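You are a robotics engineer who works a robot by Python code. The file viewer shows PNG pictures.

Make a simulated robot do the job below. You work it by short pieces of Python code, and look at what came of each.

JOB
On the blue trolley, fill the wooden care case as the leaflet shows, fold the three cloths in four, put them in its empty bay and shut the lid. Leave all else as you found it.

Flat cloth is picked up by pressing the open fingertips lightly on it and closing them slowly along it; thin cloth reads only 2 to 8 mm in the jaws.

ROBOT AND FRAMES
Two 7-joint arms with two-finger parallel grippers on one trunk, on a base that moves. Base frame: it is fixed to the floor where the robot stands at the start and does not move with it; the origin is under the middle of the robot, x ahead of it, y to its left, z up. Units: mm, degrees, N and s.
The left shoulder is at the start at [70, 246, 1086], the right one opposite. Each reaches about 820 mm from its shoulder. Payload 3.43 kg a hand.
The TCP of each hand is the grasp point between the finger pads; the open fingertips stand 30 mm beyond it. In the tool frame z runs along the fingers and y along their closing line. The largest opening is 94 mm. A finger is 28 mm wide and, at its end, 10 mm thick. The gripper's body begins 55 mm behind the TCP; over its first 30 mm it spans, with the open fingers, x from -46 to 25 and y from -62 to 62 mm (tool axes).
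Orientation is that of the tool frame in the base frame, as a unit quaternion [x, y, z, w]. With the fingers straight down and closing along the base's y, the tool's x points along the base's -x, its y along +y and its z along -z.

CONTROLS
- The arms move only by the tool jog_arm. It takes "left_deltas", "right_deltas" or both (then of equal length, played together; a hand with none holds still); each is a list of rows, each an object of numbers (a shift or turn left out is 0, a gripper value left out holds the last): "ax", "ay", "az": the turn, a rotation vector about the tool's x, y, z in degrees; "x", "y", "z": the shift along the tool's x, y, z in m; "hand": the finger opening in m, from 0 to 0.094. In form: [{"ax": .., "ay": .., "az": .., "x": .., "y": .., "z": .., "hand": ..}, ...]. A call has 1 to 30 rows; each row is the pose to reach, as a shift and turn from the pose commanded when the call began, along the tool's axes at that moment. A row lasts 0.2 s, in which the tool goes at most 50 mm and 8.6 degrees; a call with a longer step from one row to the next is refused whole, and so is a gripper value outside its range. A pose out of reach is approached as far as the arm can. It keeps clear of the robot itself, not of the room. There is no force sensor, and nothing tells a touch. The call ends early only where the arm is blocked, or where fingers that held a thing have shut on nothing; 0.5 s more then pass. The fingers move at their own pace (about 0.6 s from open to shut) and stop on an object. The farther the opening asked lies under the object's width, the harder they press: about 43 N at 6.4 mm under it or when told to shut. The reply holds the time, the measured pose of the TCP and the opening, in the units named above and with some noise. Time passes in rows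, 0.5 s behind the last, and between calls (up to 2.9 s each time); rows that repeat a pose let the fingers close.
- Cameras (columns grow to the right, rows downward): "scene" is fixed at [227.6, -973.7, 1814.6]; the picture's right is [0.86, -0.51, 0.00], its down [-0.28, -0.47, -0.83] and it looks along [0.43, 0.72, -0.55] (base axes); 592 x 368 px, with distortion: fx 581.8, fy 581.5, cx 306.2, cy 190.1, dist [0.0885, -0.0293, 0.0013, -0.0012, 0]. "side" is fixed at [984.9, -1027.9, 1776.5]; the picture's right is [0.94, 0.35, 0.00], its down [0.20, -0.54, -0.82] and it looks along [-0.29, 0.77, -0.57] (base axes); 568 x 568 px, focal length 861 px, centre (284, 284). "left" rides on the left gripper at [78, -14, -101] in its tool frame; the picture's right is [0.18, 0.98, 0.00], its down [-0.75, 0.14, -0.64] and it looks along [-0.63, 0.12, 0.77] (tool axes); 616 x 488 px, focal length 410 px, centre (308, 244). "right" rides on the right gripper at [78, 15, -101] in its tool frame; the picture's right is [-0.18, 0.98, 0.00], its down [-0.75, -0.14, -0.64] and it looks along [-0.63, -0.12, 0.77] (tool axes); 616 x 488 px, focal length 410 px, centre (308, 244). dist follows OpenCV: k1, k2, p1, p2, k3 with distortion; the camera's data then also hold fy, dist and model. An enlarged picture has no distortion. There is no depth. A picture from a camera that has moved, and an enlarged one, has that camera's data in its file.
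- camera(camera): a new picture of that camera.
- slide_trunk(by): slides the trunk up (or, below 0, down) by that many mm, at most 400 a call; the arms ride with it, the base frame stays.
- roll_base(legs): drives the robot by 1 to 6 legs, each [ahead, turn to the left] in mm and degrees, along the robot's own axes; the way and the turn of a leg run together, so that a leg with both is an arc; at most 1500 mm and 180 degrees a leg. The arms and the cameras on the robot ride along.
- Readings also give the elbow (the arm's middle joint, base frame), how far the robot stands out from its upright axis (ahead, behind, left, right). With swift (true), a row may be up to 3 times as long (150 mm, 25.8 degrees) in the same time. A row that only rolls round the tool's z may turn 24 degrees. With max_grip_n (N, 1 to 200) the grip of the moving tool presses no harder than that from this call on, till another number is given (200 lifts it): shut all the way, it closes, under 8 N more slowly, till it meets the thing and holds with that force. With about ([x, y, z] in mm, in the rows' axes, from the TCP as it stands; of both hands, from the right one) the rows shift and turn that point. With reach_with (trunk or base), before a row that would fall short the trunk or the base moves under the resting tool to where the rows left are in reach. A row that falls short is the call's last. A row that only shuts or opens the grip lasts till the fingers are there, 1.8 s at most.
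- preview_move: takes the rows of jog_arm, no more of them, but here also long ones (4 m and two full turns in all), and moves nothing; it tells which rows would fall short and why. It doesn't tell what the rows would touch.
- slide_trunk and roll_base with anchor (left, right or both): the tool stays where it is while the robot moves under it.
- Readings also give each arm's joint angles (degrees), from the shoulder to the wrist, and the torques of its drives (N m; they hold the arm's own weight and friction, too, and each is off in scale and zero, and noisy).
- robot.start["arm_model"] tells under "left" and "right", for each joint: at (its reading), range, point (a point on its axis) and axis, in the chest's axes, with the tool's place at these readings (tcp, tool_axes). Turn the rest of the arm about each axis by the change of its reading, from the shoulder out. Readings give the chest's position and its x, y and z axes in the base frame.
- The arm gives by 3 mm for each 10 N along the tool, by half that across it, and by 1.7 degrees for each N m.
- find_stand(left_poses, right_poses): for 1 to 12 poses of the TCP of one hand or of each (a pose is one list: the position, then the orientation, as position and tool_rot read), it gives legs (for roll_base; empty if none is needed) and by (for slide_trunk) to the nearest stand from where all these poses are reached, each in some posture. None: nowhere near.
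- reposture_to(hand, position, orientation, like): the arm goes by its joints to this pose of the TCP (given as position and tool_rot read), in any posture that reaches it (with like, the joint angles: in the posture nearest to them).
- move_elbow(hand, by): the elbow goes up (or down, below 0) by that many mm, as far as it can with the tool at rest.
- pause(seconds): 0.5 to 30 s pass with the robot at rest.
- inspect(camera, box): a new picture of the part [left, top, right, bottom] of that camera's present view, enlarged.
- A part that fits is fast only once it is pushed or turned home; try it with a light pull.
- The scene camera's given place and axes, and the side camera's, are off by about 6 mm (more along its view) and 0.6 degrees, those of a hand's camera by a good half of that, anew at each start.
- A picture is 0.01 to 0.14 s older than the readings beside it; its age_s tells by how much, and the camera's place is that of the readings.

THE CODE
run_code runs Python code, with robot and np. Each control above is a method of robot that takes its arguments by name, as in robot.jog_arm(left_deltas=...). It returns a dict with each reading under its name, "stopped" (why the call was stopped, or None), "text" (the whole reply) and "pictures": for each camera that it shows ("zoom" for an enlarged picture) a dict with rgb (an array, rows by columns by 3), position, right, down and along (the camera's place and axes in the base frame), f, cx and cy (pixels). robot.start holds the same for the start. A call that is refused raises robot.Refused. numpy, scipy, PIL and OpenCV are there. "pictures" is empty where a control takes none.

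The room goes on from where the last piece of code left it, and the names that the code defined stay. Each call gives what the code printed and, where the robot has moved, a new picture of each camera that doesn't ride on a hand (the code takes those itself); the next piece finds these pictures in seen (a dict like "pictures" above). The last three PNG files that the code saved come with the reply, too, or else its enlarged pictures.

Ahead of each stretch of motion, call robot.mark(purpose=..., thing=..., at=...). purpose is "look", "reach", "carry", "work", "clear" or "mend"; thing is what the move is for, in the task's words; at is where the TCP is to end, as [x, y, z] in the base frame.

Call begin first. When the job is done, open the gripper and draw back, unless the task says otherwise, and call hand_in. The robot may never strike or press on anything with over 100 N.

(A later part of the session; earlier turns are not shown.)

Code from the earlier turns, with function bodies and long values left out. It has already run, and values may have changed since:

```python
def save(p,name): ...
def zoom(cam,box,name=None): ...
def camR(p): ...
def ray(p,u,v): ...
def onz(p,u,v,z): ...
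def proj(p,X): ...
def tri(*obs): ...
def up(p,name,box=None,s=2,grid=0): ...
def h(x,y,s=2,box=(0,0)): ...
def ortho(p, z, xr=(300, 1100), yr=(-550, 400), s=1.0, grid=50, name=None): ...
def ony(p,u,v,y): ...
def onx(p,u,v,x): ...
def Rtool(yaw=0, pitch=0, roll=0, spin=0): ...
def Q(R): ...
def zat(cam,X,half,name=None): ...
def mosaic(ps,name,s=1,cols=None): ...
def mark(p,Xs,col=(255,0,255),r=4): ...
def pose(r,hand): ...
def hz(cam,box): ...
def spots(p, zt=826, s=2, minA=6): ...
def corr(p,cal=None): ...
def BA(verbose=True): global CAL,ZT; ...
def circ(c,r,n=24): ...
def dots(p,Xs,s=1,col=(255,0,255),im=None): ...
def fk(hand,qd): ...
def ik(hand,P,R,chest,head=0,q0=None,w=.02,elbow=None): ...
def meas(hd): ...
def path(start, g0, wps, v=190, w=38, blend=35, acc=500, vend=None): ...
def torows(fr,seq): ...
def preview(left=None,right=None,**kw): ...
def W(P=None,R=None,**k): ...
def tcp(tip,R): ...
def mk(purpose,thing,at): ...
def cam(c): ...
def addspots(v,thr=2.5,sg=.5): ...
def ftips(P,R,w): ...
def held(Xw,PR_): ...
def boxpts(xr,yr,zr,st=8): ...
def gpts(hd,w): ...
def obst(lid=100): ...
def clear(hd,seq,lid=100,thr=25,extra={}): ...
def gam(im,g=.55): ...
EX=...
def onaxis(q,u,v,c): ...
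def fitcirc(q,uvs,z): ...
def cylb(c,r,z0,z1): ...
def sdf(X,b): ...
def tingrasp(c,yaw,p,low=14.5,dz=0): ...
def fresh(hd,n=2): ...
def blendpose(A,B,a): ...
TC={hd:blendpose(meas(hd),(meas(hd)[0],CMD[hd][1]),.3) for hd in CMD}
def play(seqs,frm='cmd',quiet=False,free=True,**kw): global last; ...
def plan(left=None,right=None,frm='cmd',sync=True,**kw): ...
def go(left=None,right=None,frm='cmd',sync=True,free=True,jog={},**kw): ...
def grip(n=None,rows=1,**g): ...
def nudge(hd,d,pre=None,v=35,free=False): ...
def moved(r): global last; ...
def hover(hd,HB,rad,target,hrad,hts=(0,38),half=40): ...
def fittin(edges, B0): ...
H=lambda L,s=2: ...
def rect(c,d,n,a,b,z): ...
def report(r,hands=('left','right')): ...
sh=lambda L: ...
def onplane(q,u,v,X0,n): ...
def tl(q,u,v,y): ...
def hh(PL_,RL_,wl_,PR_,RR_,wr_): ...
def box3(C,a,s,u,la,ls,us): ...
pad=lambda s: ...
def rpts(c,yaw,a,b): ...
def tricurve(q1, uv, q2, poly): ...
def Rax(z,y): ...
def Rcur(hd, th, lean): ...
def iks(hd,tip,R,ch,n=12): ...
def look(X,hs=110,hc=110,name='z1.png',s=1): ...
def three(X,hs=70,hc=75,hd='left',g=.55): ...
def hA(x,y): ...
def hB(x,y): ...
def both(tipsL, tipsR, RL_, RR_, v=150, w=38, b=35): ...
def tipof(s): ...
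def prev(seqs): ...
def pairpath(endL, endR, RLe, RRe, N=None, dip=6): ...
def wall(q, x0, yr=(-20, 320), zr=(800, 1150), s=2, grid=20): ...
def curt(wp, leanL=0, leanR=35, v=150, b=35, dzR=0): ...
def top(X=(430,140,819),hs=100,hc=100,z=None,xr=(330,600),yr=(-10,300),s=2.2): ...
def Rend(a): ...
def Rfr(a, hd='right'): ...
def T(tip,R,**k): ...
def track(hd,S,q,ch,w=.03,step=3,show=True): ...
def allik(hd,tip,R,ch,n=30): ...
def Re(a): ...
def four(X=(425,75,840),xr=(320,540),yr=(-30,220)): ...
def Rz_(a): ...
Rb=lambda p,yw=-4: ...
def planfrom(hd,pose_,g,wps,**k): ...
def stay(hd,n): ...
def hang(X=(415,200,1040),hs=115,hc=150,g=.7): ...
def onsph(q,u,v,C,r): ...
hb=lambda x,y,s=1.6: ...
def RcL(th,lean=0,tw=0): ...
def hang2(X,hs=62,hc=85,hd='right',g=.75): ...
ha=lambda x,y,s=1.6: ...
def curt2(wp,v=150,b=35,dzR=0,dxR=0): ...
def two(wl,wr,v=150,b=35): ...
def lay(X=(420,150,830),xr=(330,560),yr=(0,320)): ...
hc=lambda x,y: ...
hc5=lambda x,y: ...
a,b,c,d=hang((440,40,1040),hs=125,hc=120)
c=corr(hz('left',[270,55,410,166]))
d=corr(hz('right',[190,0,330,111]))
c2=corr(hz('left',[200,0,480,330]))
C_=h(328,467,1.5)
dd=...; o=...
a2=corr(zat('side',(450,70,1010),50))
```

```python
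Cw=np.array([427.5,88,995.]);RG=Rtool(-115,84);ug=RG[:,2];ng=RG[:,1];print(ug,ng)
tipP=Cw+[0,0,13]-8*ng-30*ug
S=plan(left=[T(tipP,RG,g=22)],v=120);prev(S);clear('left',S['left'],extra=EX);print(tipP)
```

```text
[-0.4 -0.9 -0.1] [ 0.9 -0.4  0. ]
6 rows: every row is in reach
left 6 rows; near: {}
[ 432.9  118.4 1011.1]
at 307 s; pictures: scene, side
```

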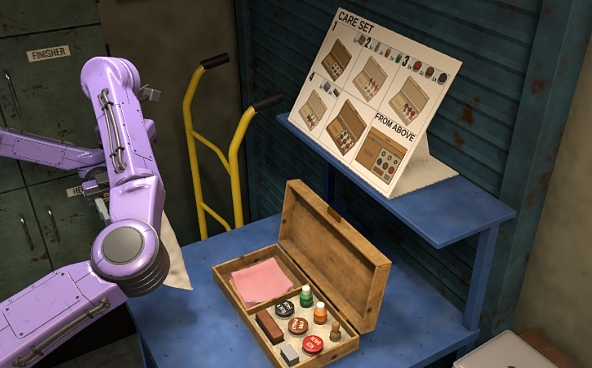

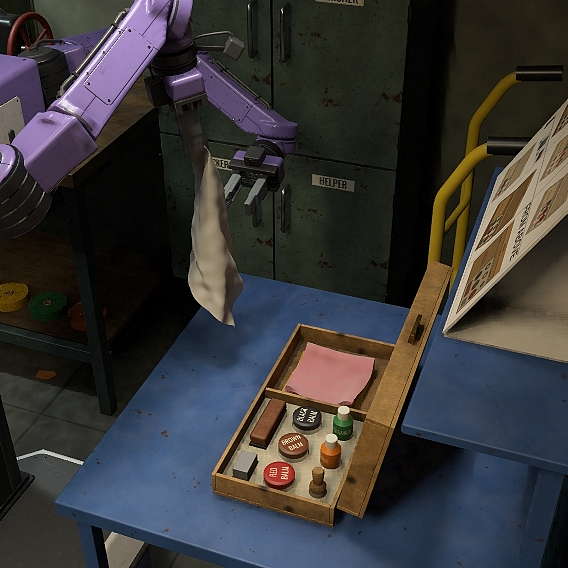

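```python
c_old,d_old=c,d
mk('reach','white cloth, second corner',tcp(Cw+[0,0,13]+14*ug,RG))
r=play(S)
c=corr(hz('left',[230,60,430,218]));d=corr(hz('right',[170,0,330,127]))
mosaic([gam(c['rgb'],.65),gam(d['rgb'],.65)],'z2.png',1.5)
print([(np.array(proj(c,X)[0])*1.5).round() for X in (Cw,)],r['text'][-600:])
```

```text
left at [ 445.1  145.7 1014.5] err [-0.4  0.2  0.2] rot err [-0.2  0.1  0.1] w 23.3 elbow [242.0, 416.0, 1186.0] q [92.4, 57.8, 60.2, 83.9, 32.8, -105.6, -83.9]
t 308.8 chest [-6.8, -60.0, 1193.5] stopped None
   NOTE ["left joints allow a turn about the tool's z of: [100.0, -270.0]"]
[array([494., 255.])] 2.0, 416.0, 1186.0]
right_position: [437.3, 17.0, 1229.5]
right_tool_rot: [0.922, 0.38, 0.063, -0.029]
right_width: 1.6
right_joint angles: [103.6, 3.0, 112.4, 79.1, -32.0, -138.2, -93.2]
right_joint torques: [13.77, 2.49, 7.55, -0.84, -0.07, -0.01, -0.05]
right_elbow: [342.0, -295.0, 1273.0]
left joints allow a turn about the tool's z of: [100.0, -270.0]
trunk travel left (down, up): [-774.0, 66.0]
robot x, y, heading: [-5.5, -59.9, -0.3]
stands out: [580.0, 270.0, 550.0, 310.0]
chest position: [-6.8, -60.0, 1193.5]
chest axes: [[1.0, -0.0046, -0.0002], [0.0046, 1.0, 0.0], [0.0002, 0.0, 1.0]]
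at 309 s; pictures: scene, side, z2.png
```

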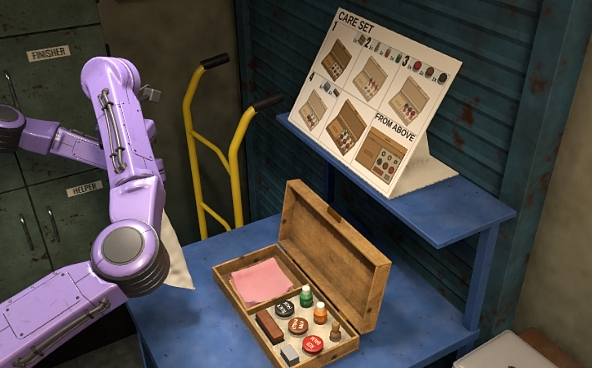

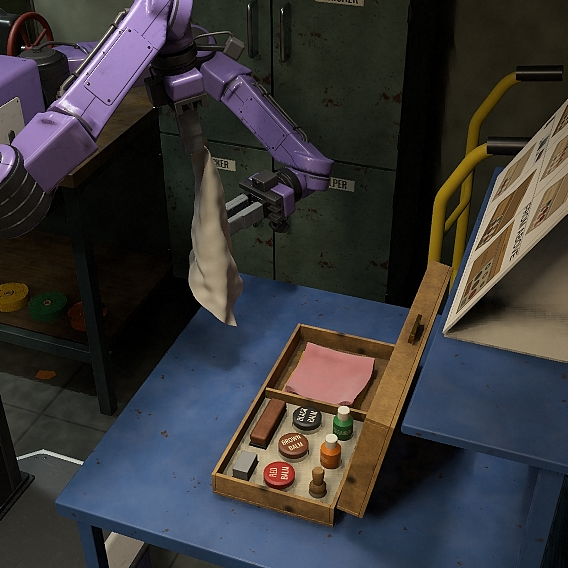

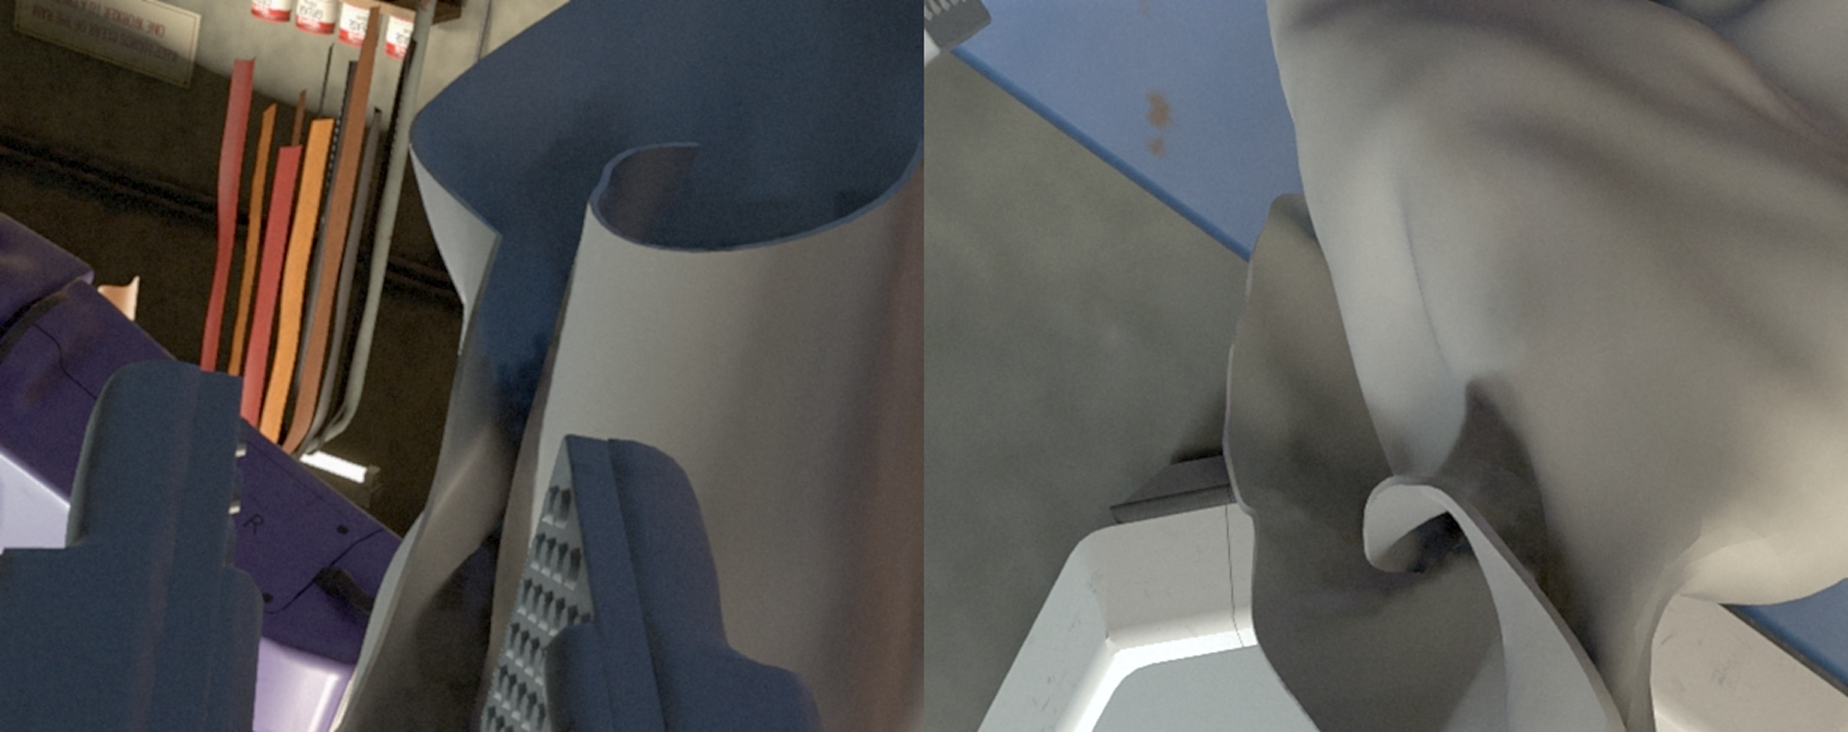

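```python
X,e=tri((c,*h(500,236,1.5)),(c_old,*h(328,467,1.5)));print(X,e)
X2,e=tri((c,*h(500,236,1.5)),(c_old,*h(328,467,1.5)),(d_old,*hc(1212,195)));print(X2,e)
P0,R0=meas('left');tp=P0+30*R0[:,2]
loc=lambda X:(R0.T@(np.array(X)-tp)).round(1)
print('C in tool',loc(X),loc(X2))
for nm,p,q in [('fold',(411,147),(115,345)),('oc',(698,146),(355,350)),('oc2',(612,160),(337,365)),('tan',(591,205),(400,402))]:
    Y,e=tri((c,*h(*p,1.5)),(c_old,*h(*q,1.5)));print(nm,Y.round(1),e,loc(Y))
for p in [(591,205),(570,290),(545,400),(480,300),(462,360),(445,440)]:
    o,dd=ray(c,*h(*p,1.5));print(p,[loc(o+dd*t).tolist() for t in (165,180,195)])
```

```text
[427.3  86.7 994.5] [1.0, 1.0]
[427.2  87.9 994.3] [1.1, 0.9, 0.4]
C in tool [13.7  8.7 32.7] [14.   8.1 31.7]
fold [405.7  55.5 994.6] [1.6, 1.6] [ 9.9  2.2 69.8]
oc [432.6  40.8 991.2] [0.0, 0.0] [13.1 32.7 72.3]
oc2 [429.   61.4 990.1] [0.3, 0.3] [15.9 20.8 55.3]
tan [433.8  83.7 989.1] [0.4, 0.4] [19.2 15.8 33.3]
(591, 205) [[22.9, 13.7, 21.6], [18.0, 16.3, 35.5], [13.0, 18.9, 49.4]]
(570, 290) [[16.5, 13.4, 19.2], [11.0, 16.0, 32.9], [5.4, 18.5, 46.6]]
(545, 400) [[8.2, 13.1, 15.6], [1.9, 15.6, 29.0], [-4.4, 18.2, 42.3]]
(480, 300) [[14.2, 6.3, 19.4], [8.4, 8.2, 33.1], [2.7, 10.1, 46.8]]
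(462, 360) [[9.6, 5.7, 17.5], [3.4, 7.6, 31.0], [-2.8, 9.4, 44.5]]
(445, 440) [[3.5, 5.4, 14.6], [-3.2, 7.3, 27.8], [-10.0, 9.2, 41.1]]
at 309 s; pictures: none, as the robot has not moved
```

```python
Pc,Rc=TC['left']
w1=W(Pc+Rc@np.array([1.5,-.5,34]),Rc,g=22,v=60,b=5);w2=W(Pc+Rc@np.array([1.5,-3,47]),Rc,g=22,v=35)
r=go(left=[w1,w2],free=False)
c=corr(hz('left',[250,110,420,245]));d=corr(hz('right',[170,0,330,127]))
mosaic([gam(c['rgb'],.55),gam(d['rgb'],.65)],'z2.png',1.5)
```

```text
left at [ 423.3  105.1 1008.2] err [0.4 0.5 0.1] rot err [-0.2  0.1  0.2] w 23.3 elbow [241.0, 417.0, 1186.0] q [92.5, 57.9, 59.6, 92.1, 28.1, -94.7, -89.3]
t 310.5 chest [-6.8, -59.8, 1193.5] stopped None
   NOTE ["left joints allow a turn about the tool's z of: [90.0, -280.0]"]
at 311 s; pictures: scene, side, z2.png
```

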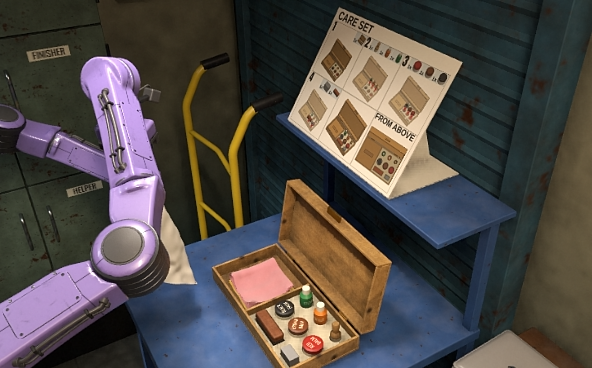

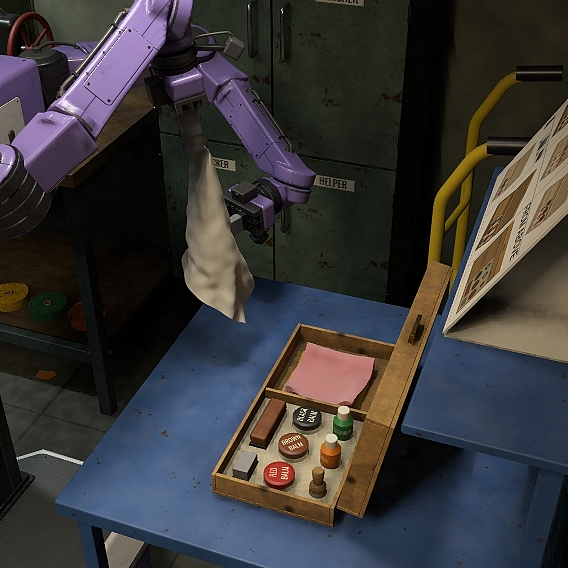

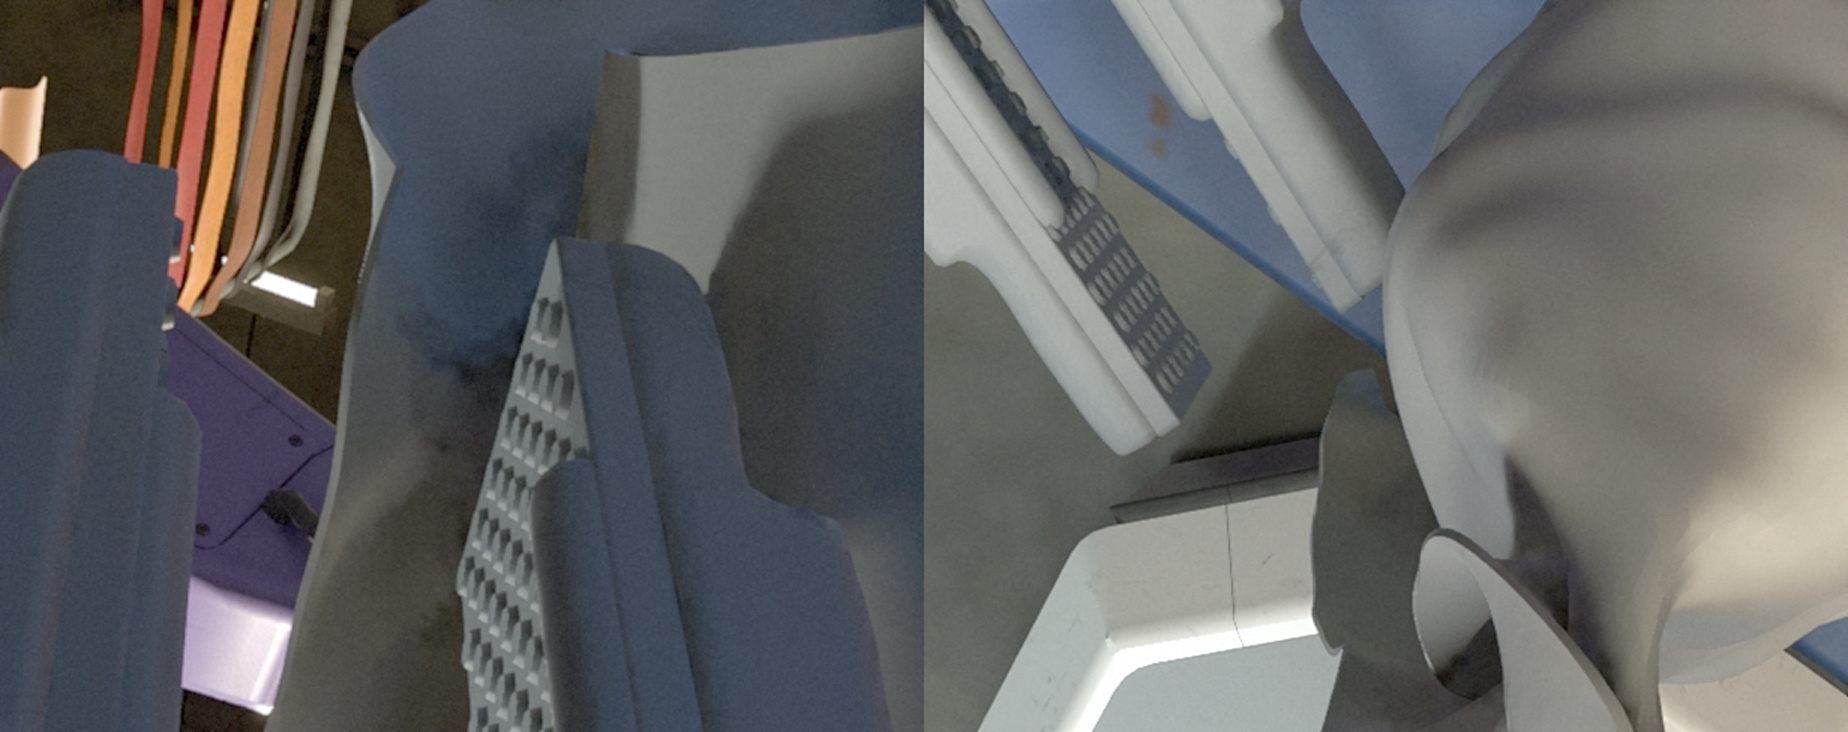

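```python
P0,R0=meas('left');tp=P0+30*R0[:,2]
X,e=tri((c,*h(398,168,1.5)),(d,*hc(1372,368)));print(X,e,loc(X))
for pc in [(385,215),(372,260),(352,330),(335,440)]:
    best=None
    poly=np.array([(1372,368),(1345,375),(1332,400),(1322,430),(1318,480),(1313,560),(1312,620),(1335,655)],float)
    for i in range(len(poly)-1):
        for s in np.linspace(0,1,12):
            q=poly[i]*(1-s)+poly[i+1]*s;Y,e=tri((c,*h(*pc,1.5)),(d,*hc(*q)))
            if best is None or e[0]<best[1]: best=(Y,e[0],q)
    print(pc,best,loc(best[0]))
for p in [(607,52),(580,230),(358,75)]:
    o,dd=ray(c,*h(*p,1.5));print(p,[loc(o+dd*t).tolist() for t in (150,165,180,195)])
for nm,Y in [('+f',tp+R0@[-13,11.6,0]),('-f',tp+R0@[-13,-11.6,0]),('+fb',tp+R0@[13,11.6,0]),('-fb',tp+R0@[13,-11.6,0])]:
    u,v=proj(d,Y)[0];print(nm,round((u+616.5)*1.5),round((v+.5)*1.5),(np.array(proj(c,Y)[0])*1.5).round())
```

```text
[410.5  68.2 992.7] [1.5, 1.5] [11.5  3.8 10.3]
(385, 215) (array([409.4,  70. , 996. ]), 0.0, array([1343.8,  377.3])) [8.4 2.  8.8]
(372, 260) (array([409.1,  69.7, 999.5]), 0.1, array([1340.3,  384.1])) [4.9 1.9 8.7]
(352, 330) (array([ 408.5,   69.3, 1005.2]), 0.0, array([1333.2,  397.7])) [-0.9  1.5  8.8]
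(335, 440) (array([ 408.7,   68.4, 1014.4]), 0.0, array([1327.5,  413.6])) [-10.1   2.1   8.6]
(607, 52) [[23.6, 13.3, 5.8], [18.3, 16.1, 19.6], [12.9, 19.0, 33.3], [7.5, 21.8, 47.0]]
(580, 230) [[13.4, 13.8, 1.3], [7.0, 16.7, 14.5], [0.6, 19.6, 27.7], [-5.8, 22.5, 41.0]]
(358, 75) [[19.0, -2.0, 6.3], [13.1, -0.7, 20.0], [7.3, 0.6, 33.7], [1.4, 1.9, 47.5]]
+f 1346 316 [456. 559.]
-f 1198 417 [138. 509.]
+fb 1367 269 [546. 239.]
-fb 1228 365 [193. 177.]
at 311 s; pictures: none, as the robot has not moved
```

```python
Pc,Rc=TC['left']
r=go(left=[W(Pc+Rc@np.array([0,-15,4]),Rc,g=22,v=45)],free=False)
def lk():
    global c,d,P0,R0,tp
    c=corr(hz('left',[250,110,420,245]));d=corr(hz('right',[150,10,330,153]))
    mosaic([gam(c['rgb'],.55),gam(d['rgb'],.65)],'z2.png',1.5);P0,R0=meas('left');tp=P0+30*R0[:,2]
lk()
```

```text
left at [ 407.4  107.3 1007.3] err [-0.2 -0.1 -0.3] rot err [0.  0.1 0.3] w 23.3 elbow [230.0, 425.0, 1187.0] q [93.1, 60.6, 58.8, 95.9, 26.2, -92.9, -90.2]
t 313.3 chest [-6.8, -59.8, 1193.5] stopped None
   NOTE ["left joints allow a turn about the tool's z of: [90.0, -290.0]"]
at 314 s; pictures: scene, side, z2.png
```

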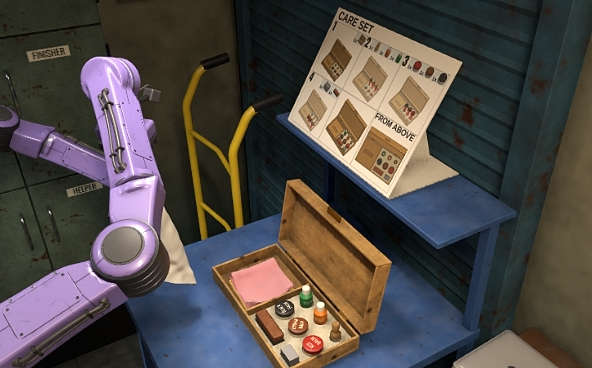

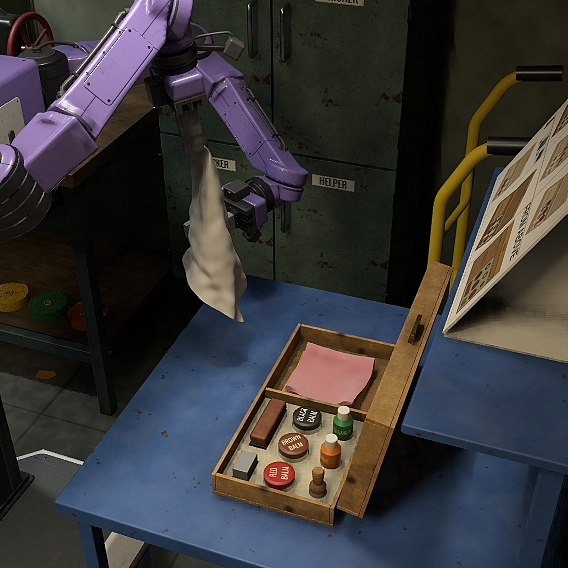

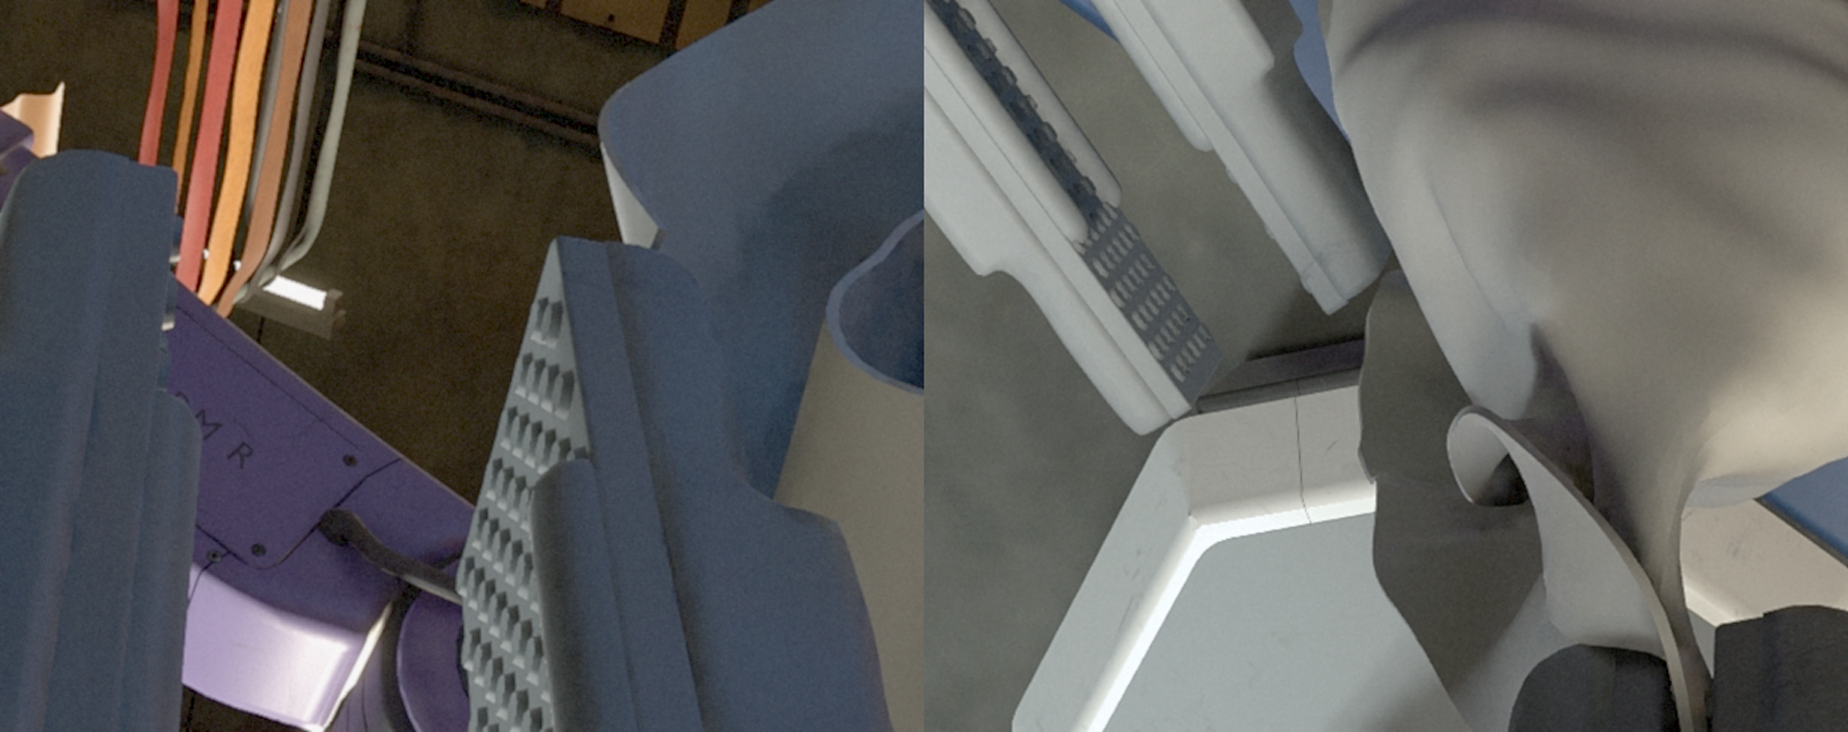

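```python
X,e=tri((c,*h(660,232,1.5)),(d,*hc(1398,270)));print(X,e,loc(X))
for p in [(660,232),(830,310),(775,495),(603,120),(900,228),(915,388)]:
    o,dd=ray(c,*h(*p,1.5));print(p,[loc(o+dd*t).tolist() for t in (125,140,155,170)])
c3=corr(hz('left',[300,90,480,290]));mosaic([gam(c3['rgb'],.55)],'z1.png',1.6)
```

```text
[410.9  71.1 991. ] [1.2, 1.2] [13.  18.4  3. ]
(660, 232) [[25.1, 13.3, -21.6], [18.7, 16.6, -8.5], [12.4, 20.0, 4.7], [6.0, 23.4, 17.9]]
(830, 310) [[23.9, 22.7, -25.0], [17.5, 27.2, -12.3], [11.0, 31.7, 0.5], [4.5, 36.2, 13.2]]
(775, 495) [[14.9, 21.8, -29.8], [7.3, 26.2, -17.6], [-0.2, 30.6, -5.5], [-7.8, 35.0, 6.7]]
(603, 120) [[29.5, 9.2, -18.7], [23.7, 12.0, -5.1], [17.8, 14.9, 8.4], [12.0, 17.8, 21.9]]
(900, 228) [[28.6, 25.2, -23.7], [22.7, 30.0, -10.8], [16.8, 34.8, 2.2], [10.9, 39.6, 15.1]]
(915, 388) [[21.8, 27.6, -28.1], [15.1, 32.7, -15.7], [8.3, 37.8, -3.3], [1.6, 42.9, 9.1]]
at 314 s; pictures: z1.png
```

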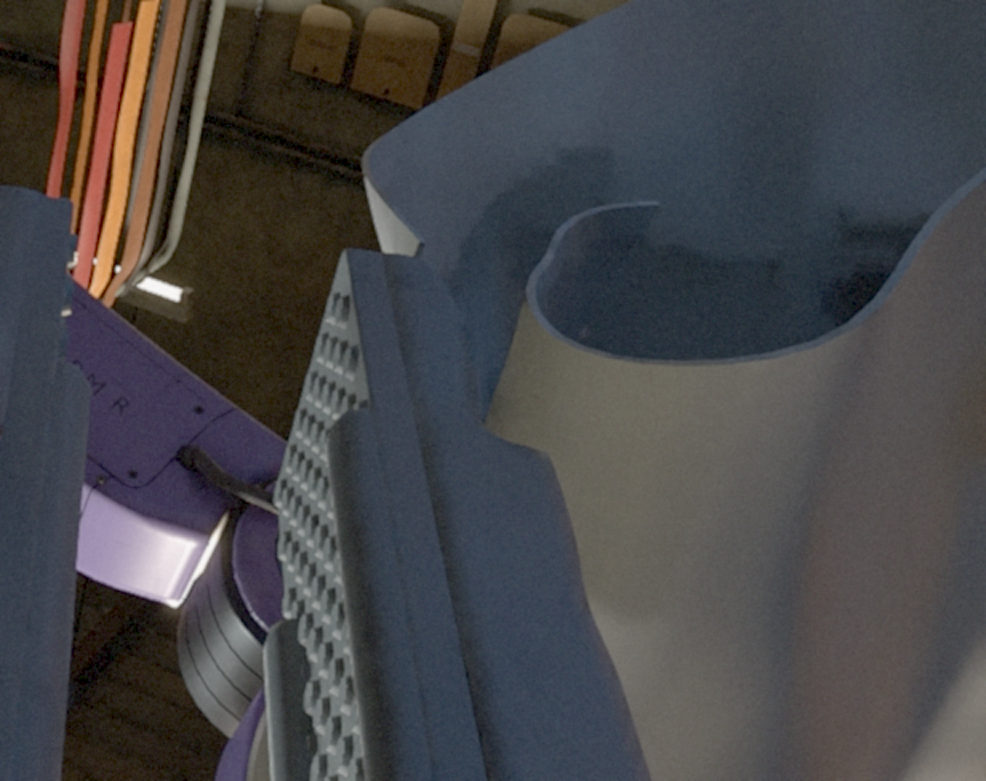

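```python
Pc,Rc=TC['left'];tc_=tipof(TC['left'])
RG2=Rtool(-95,84);inner=tc_+Rc@np.array([0,11.6+12,0]);tn=inner-11.6*RG2[:,1];print(tn)
r=go(left=[T(tn,RG2,g=22,v=45)],free=False)
lk()
```

```text
[ 404.8   71.4 1004.5]
left at [ 407.3  101.7 1008.2] err [-0.1  0.6  0.5] rot err [-0.2  0.1 -0.1] w 23.3 elbow [177.0, 454.0, 1185.0] q [93.9, 72.4, 57.6, 109.6, 20.5, -67.0, -100.5]
t 315.4 chest [-7.1, -59.7, 1193.5] stopped None
   NOTE ["left joints allow a turn about the tool's z of: [80.0, -300.0]"]
at 316 s; pictures: scene, side, z2.png
```

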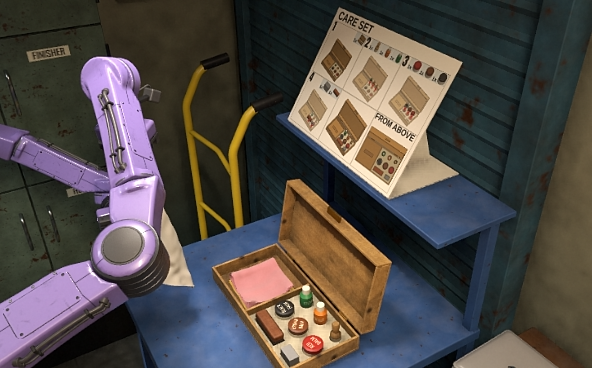

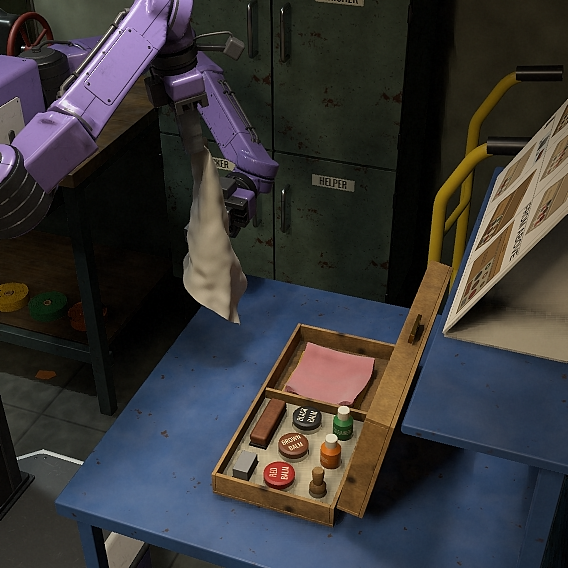

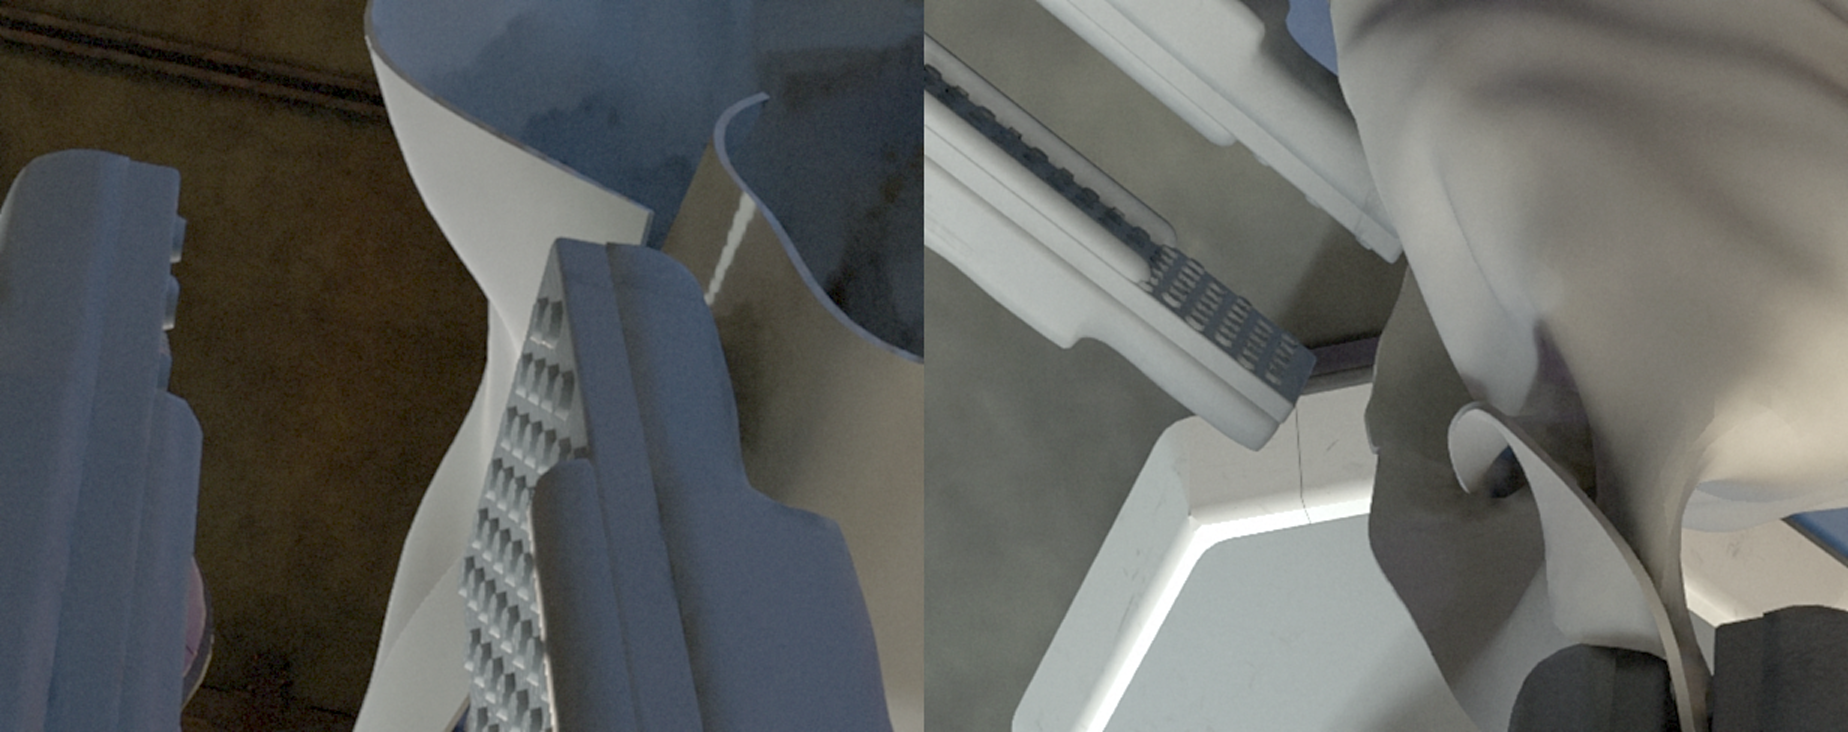

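```python
RG3=Rtool(-120,84);RGm=Rtool(-112,84)
i1=np.array([432,66,1019.]);i2=np.array([440,62,1004.])
S=plan(left=[T(i1-11.6*RGm[:,1],RGm,g=22,v=60,b=3),T(i2-11.6*RG3[:,1],RG3,g=22,v=50)]);prev(S)
r=play(S,free=False)
lk()
```

```text
5 rows: every row is in reach
left at [ 445.3   93.2 1006.9] err [ 0.4 -0.4 -0.2] rot err [ 0.1  0.1 -0.2] w 23.3 elbow [273.0, 389.0, 1183.0] q [91.0, 49.6, 60.7, 82.7, 32.6, -103.3, -85.5]
t 317.7 chest [-6.2, -60.2, 1193.5] stopped None
   NOTE ["left joints allow a turn about the tool's z of: [130.0, -270.0]"]
at 318 s; pictures: scene, side, z2.png
```

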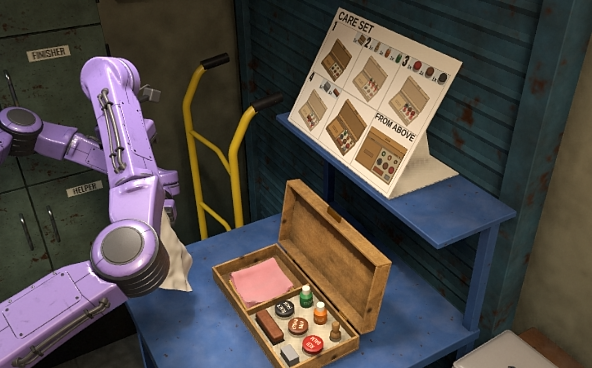

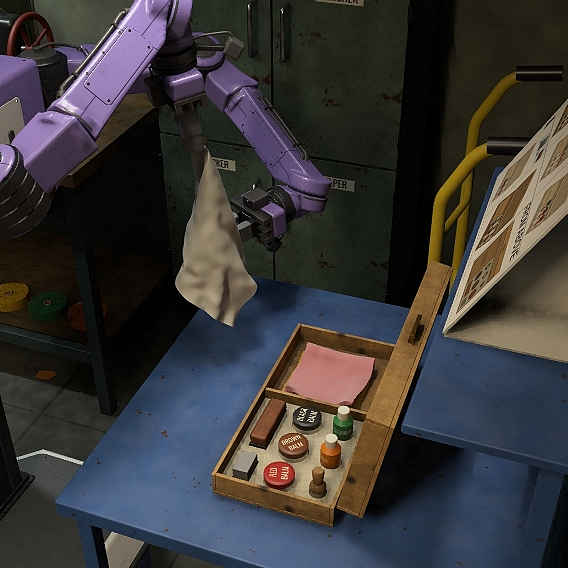

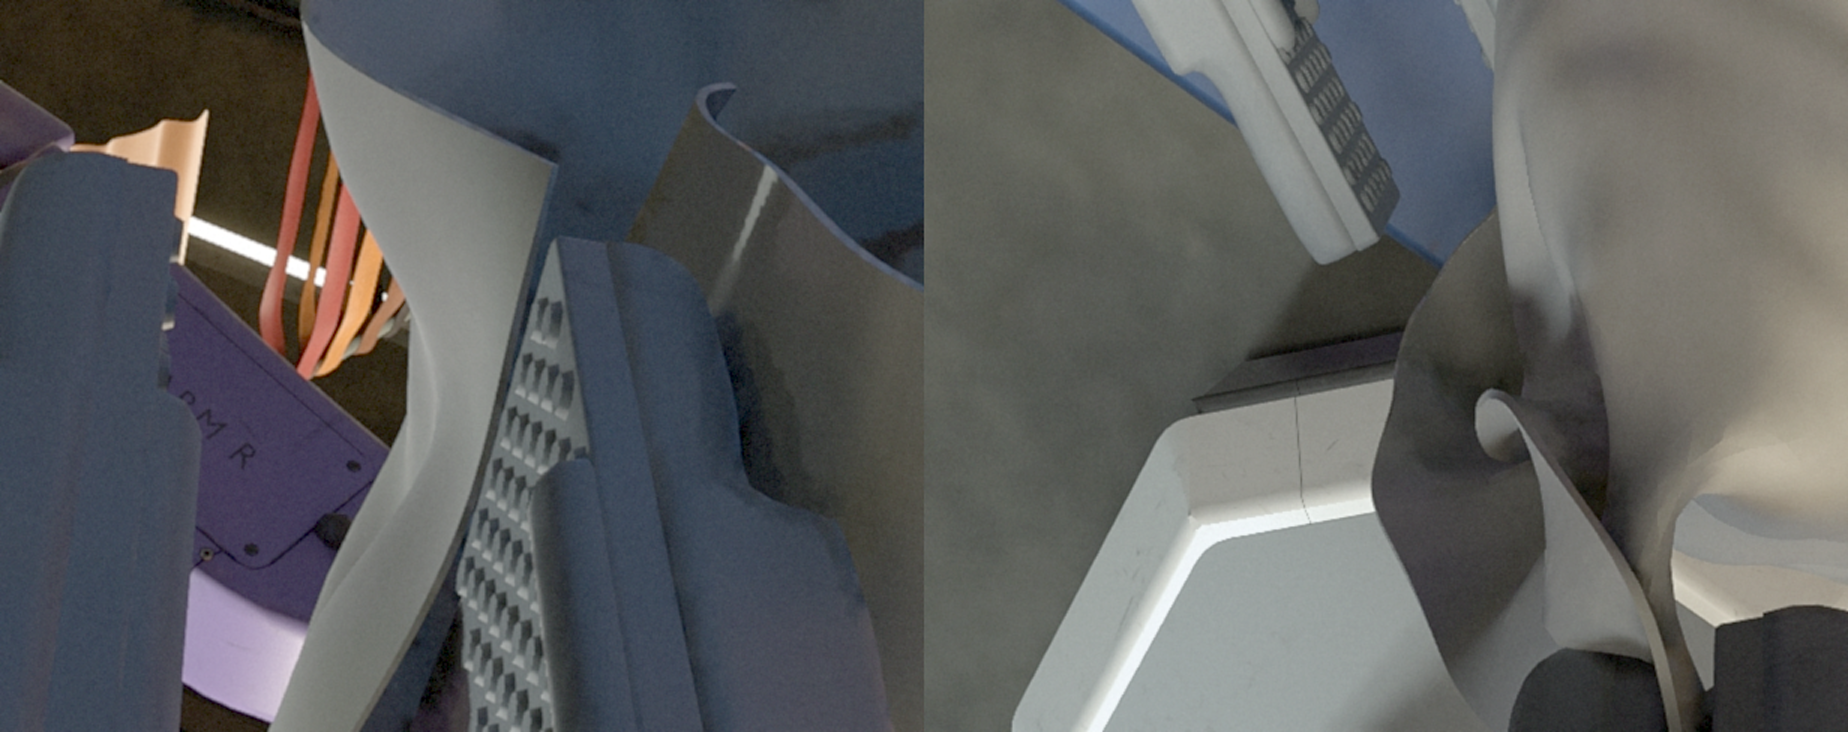

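```python
RG4=Rtool(-125,84);n_=RG3[:,1];tc_=tipof(TC['left']);i0=tc_+11.6*n_
i1=i0+4*n_+[0,0,9];i2=i0+9*n_+[0,0,-2]
S=plan(left=[T(i1-11.6*RG3[:,1],RG3,g=22,v=45,b=2),T(i2-11.6*RG4[:,1],RG4,g=22,v=45)])
r=play(S,free=False)
lk()
```

```text
left at [ 455.4   88.7 1004.8] err [-0.   0.1 -0.3] rot err [-0.   0.2 -0.1] w 20.4 elbow [292.0, 366.0, 1177.0] q [89.5, 43.8, 61.6, 75.3, 36.4, -111.9, -81.7]
t 320.3 chest [-7.1, -59.7, 1193.5] stopped None
   NOTE ["left joints allow a turn about the tool's z of: [130.0, -270.0]"]
at 321 s; pictures: scene, side, z2.png
```

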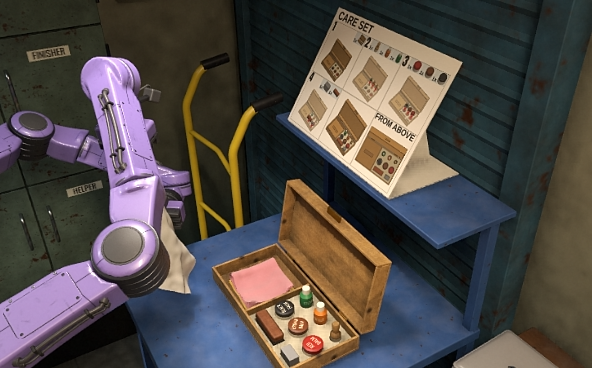

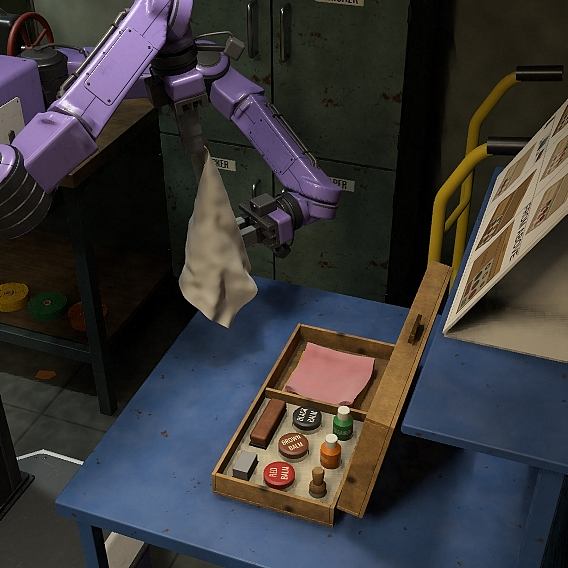

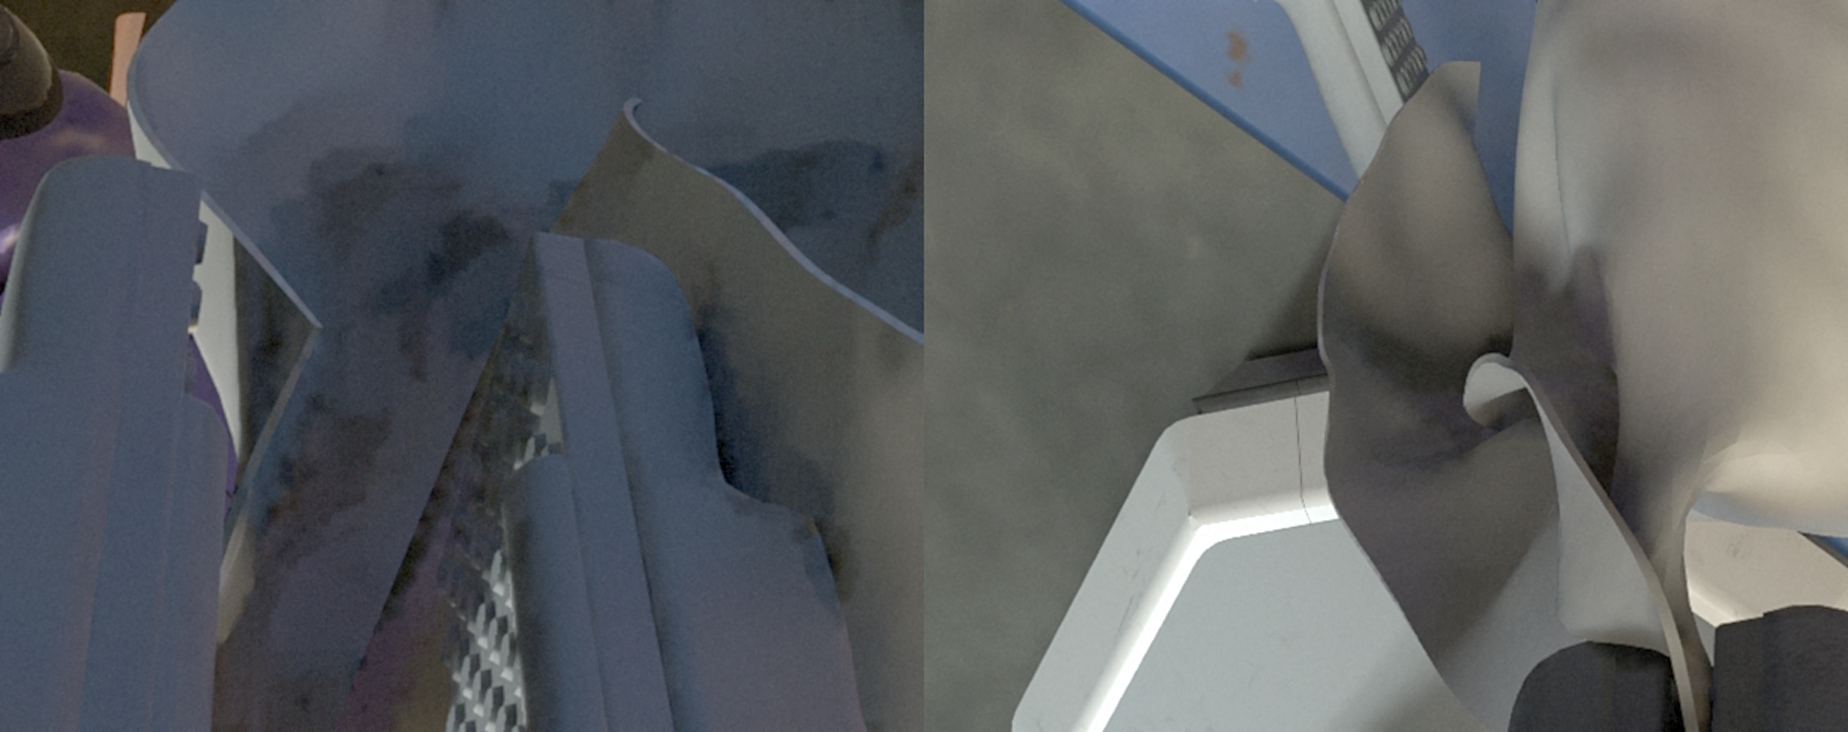

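```python
X,e=tri((c,*h(321,326,1.5)),(d,*hc(1479,62)));print(X,e,loc(X))
for p in [(321,326),(280,410),(232,500),(203,195)]:
    o,dd=ray(c,*h(*p,1.5));print(p,[loc(o+dd*t).tolist() for t in (125,135,145,155)])
```

```text
[441.9  74.9 993.5] [0.6, 0.6] [ 9.3 -3.1 -9.9]
(321, 326) [[16.7, -3.8, -22.9], [11.8, -2.9, -14.3], [6.9, -2.1, -5.6], [2.0, -1.2, 3.1]]
(280, 410) [[12.4, -5.3, -25.3], [7.2, -4.6, -16.8], [2.0, -3.8, -8.3], [-3.3, -3.0, 0.1]]
(232, 500) [[7.9, -7.2, -28.1], [2.3, -6.6, -19.8], [-3.3, -6.0, -11.6], [-8.9, -5.4, -3.3]]
(203, 195) [[21.7, -11.3, -19.8], [17.2, -11.0, -10.8], [12.7, -10.8, -1.9], [8.2, -10.5, 7.0]]
at 321 s; pictures: none, as the robot has not moved
```

```python
Pc,Rc=TC['left']
Pn=Pc+Rc@np.array([-3,-2,4.5])
r=play({'left':[((Pc+Pn)/2,Rc,20.),(Pn,Rc,16.),(Pn,Rc,0.),(Pn,Rc,0.)]},free=False)
lk();print(np.linalg.norm(tipof(meas('left'))-tipof(meas('right'))),tipof(meas('left')))
```

```text
left at [ 451.4   86.1 1007.4] err [ 0.4  0.3 -0.2] rot err [-0.   0.2 -0.1] w 1.6 elbow [290.0, 369.0, 1180.0] q [90.1, 44.5, 61.4, 77.1, 35.7, -110.5, -82.1]
t 322.5 chest [-6.8, -59.8, 1193.5] stopped None
   NOTE ["left joints allow a turn about the tool's z of: [130.0, -270.0]"]
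199.911659905369 [ 434.2   61.7 1004.3]
at 323 s; pictures: scene, side, z2.png
```

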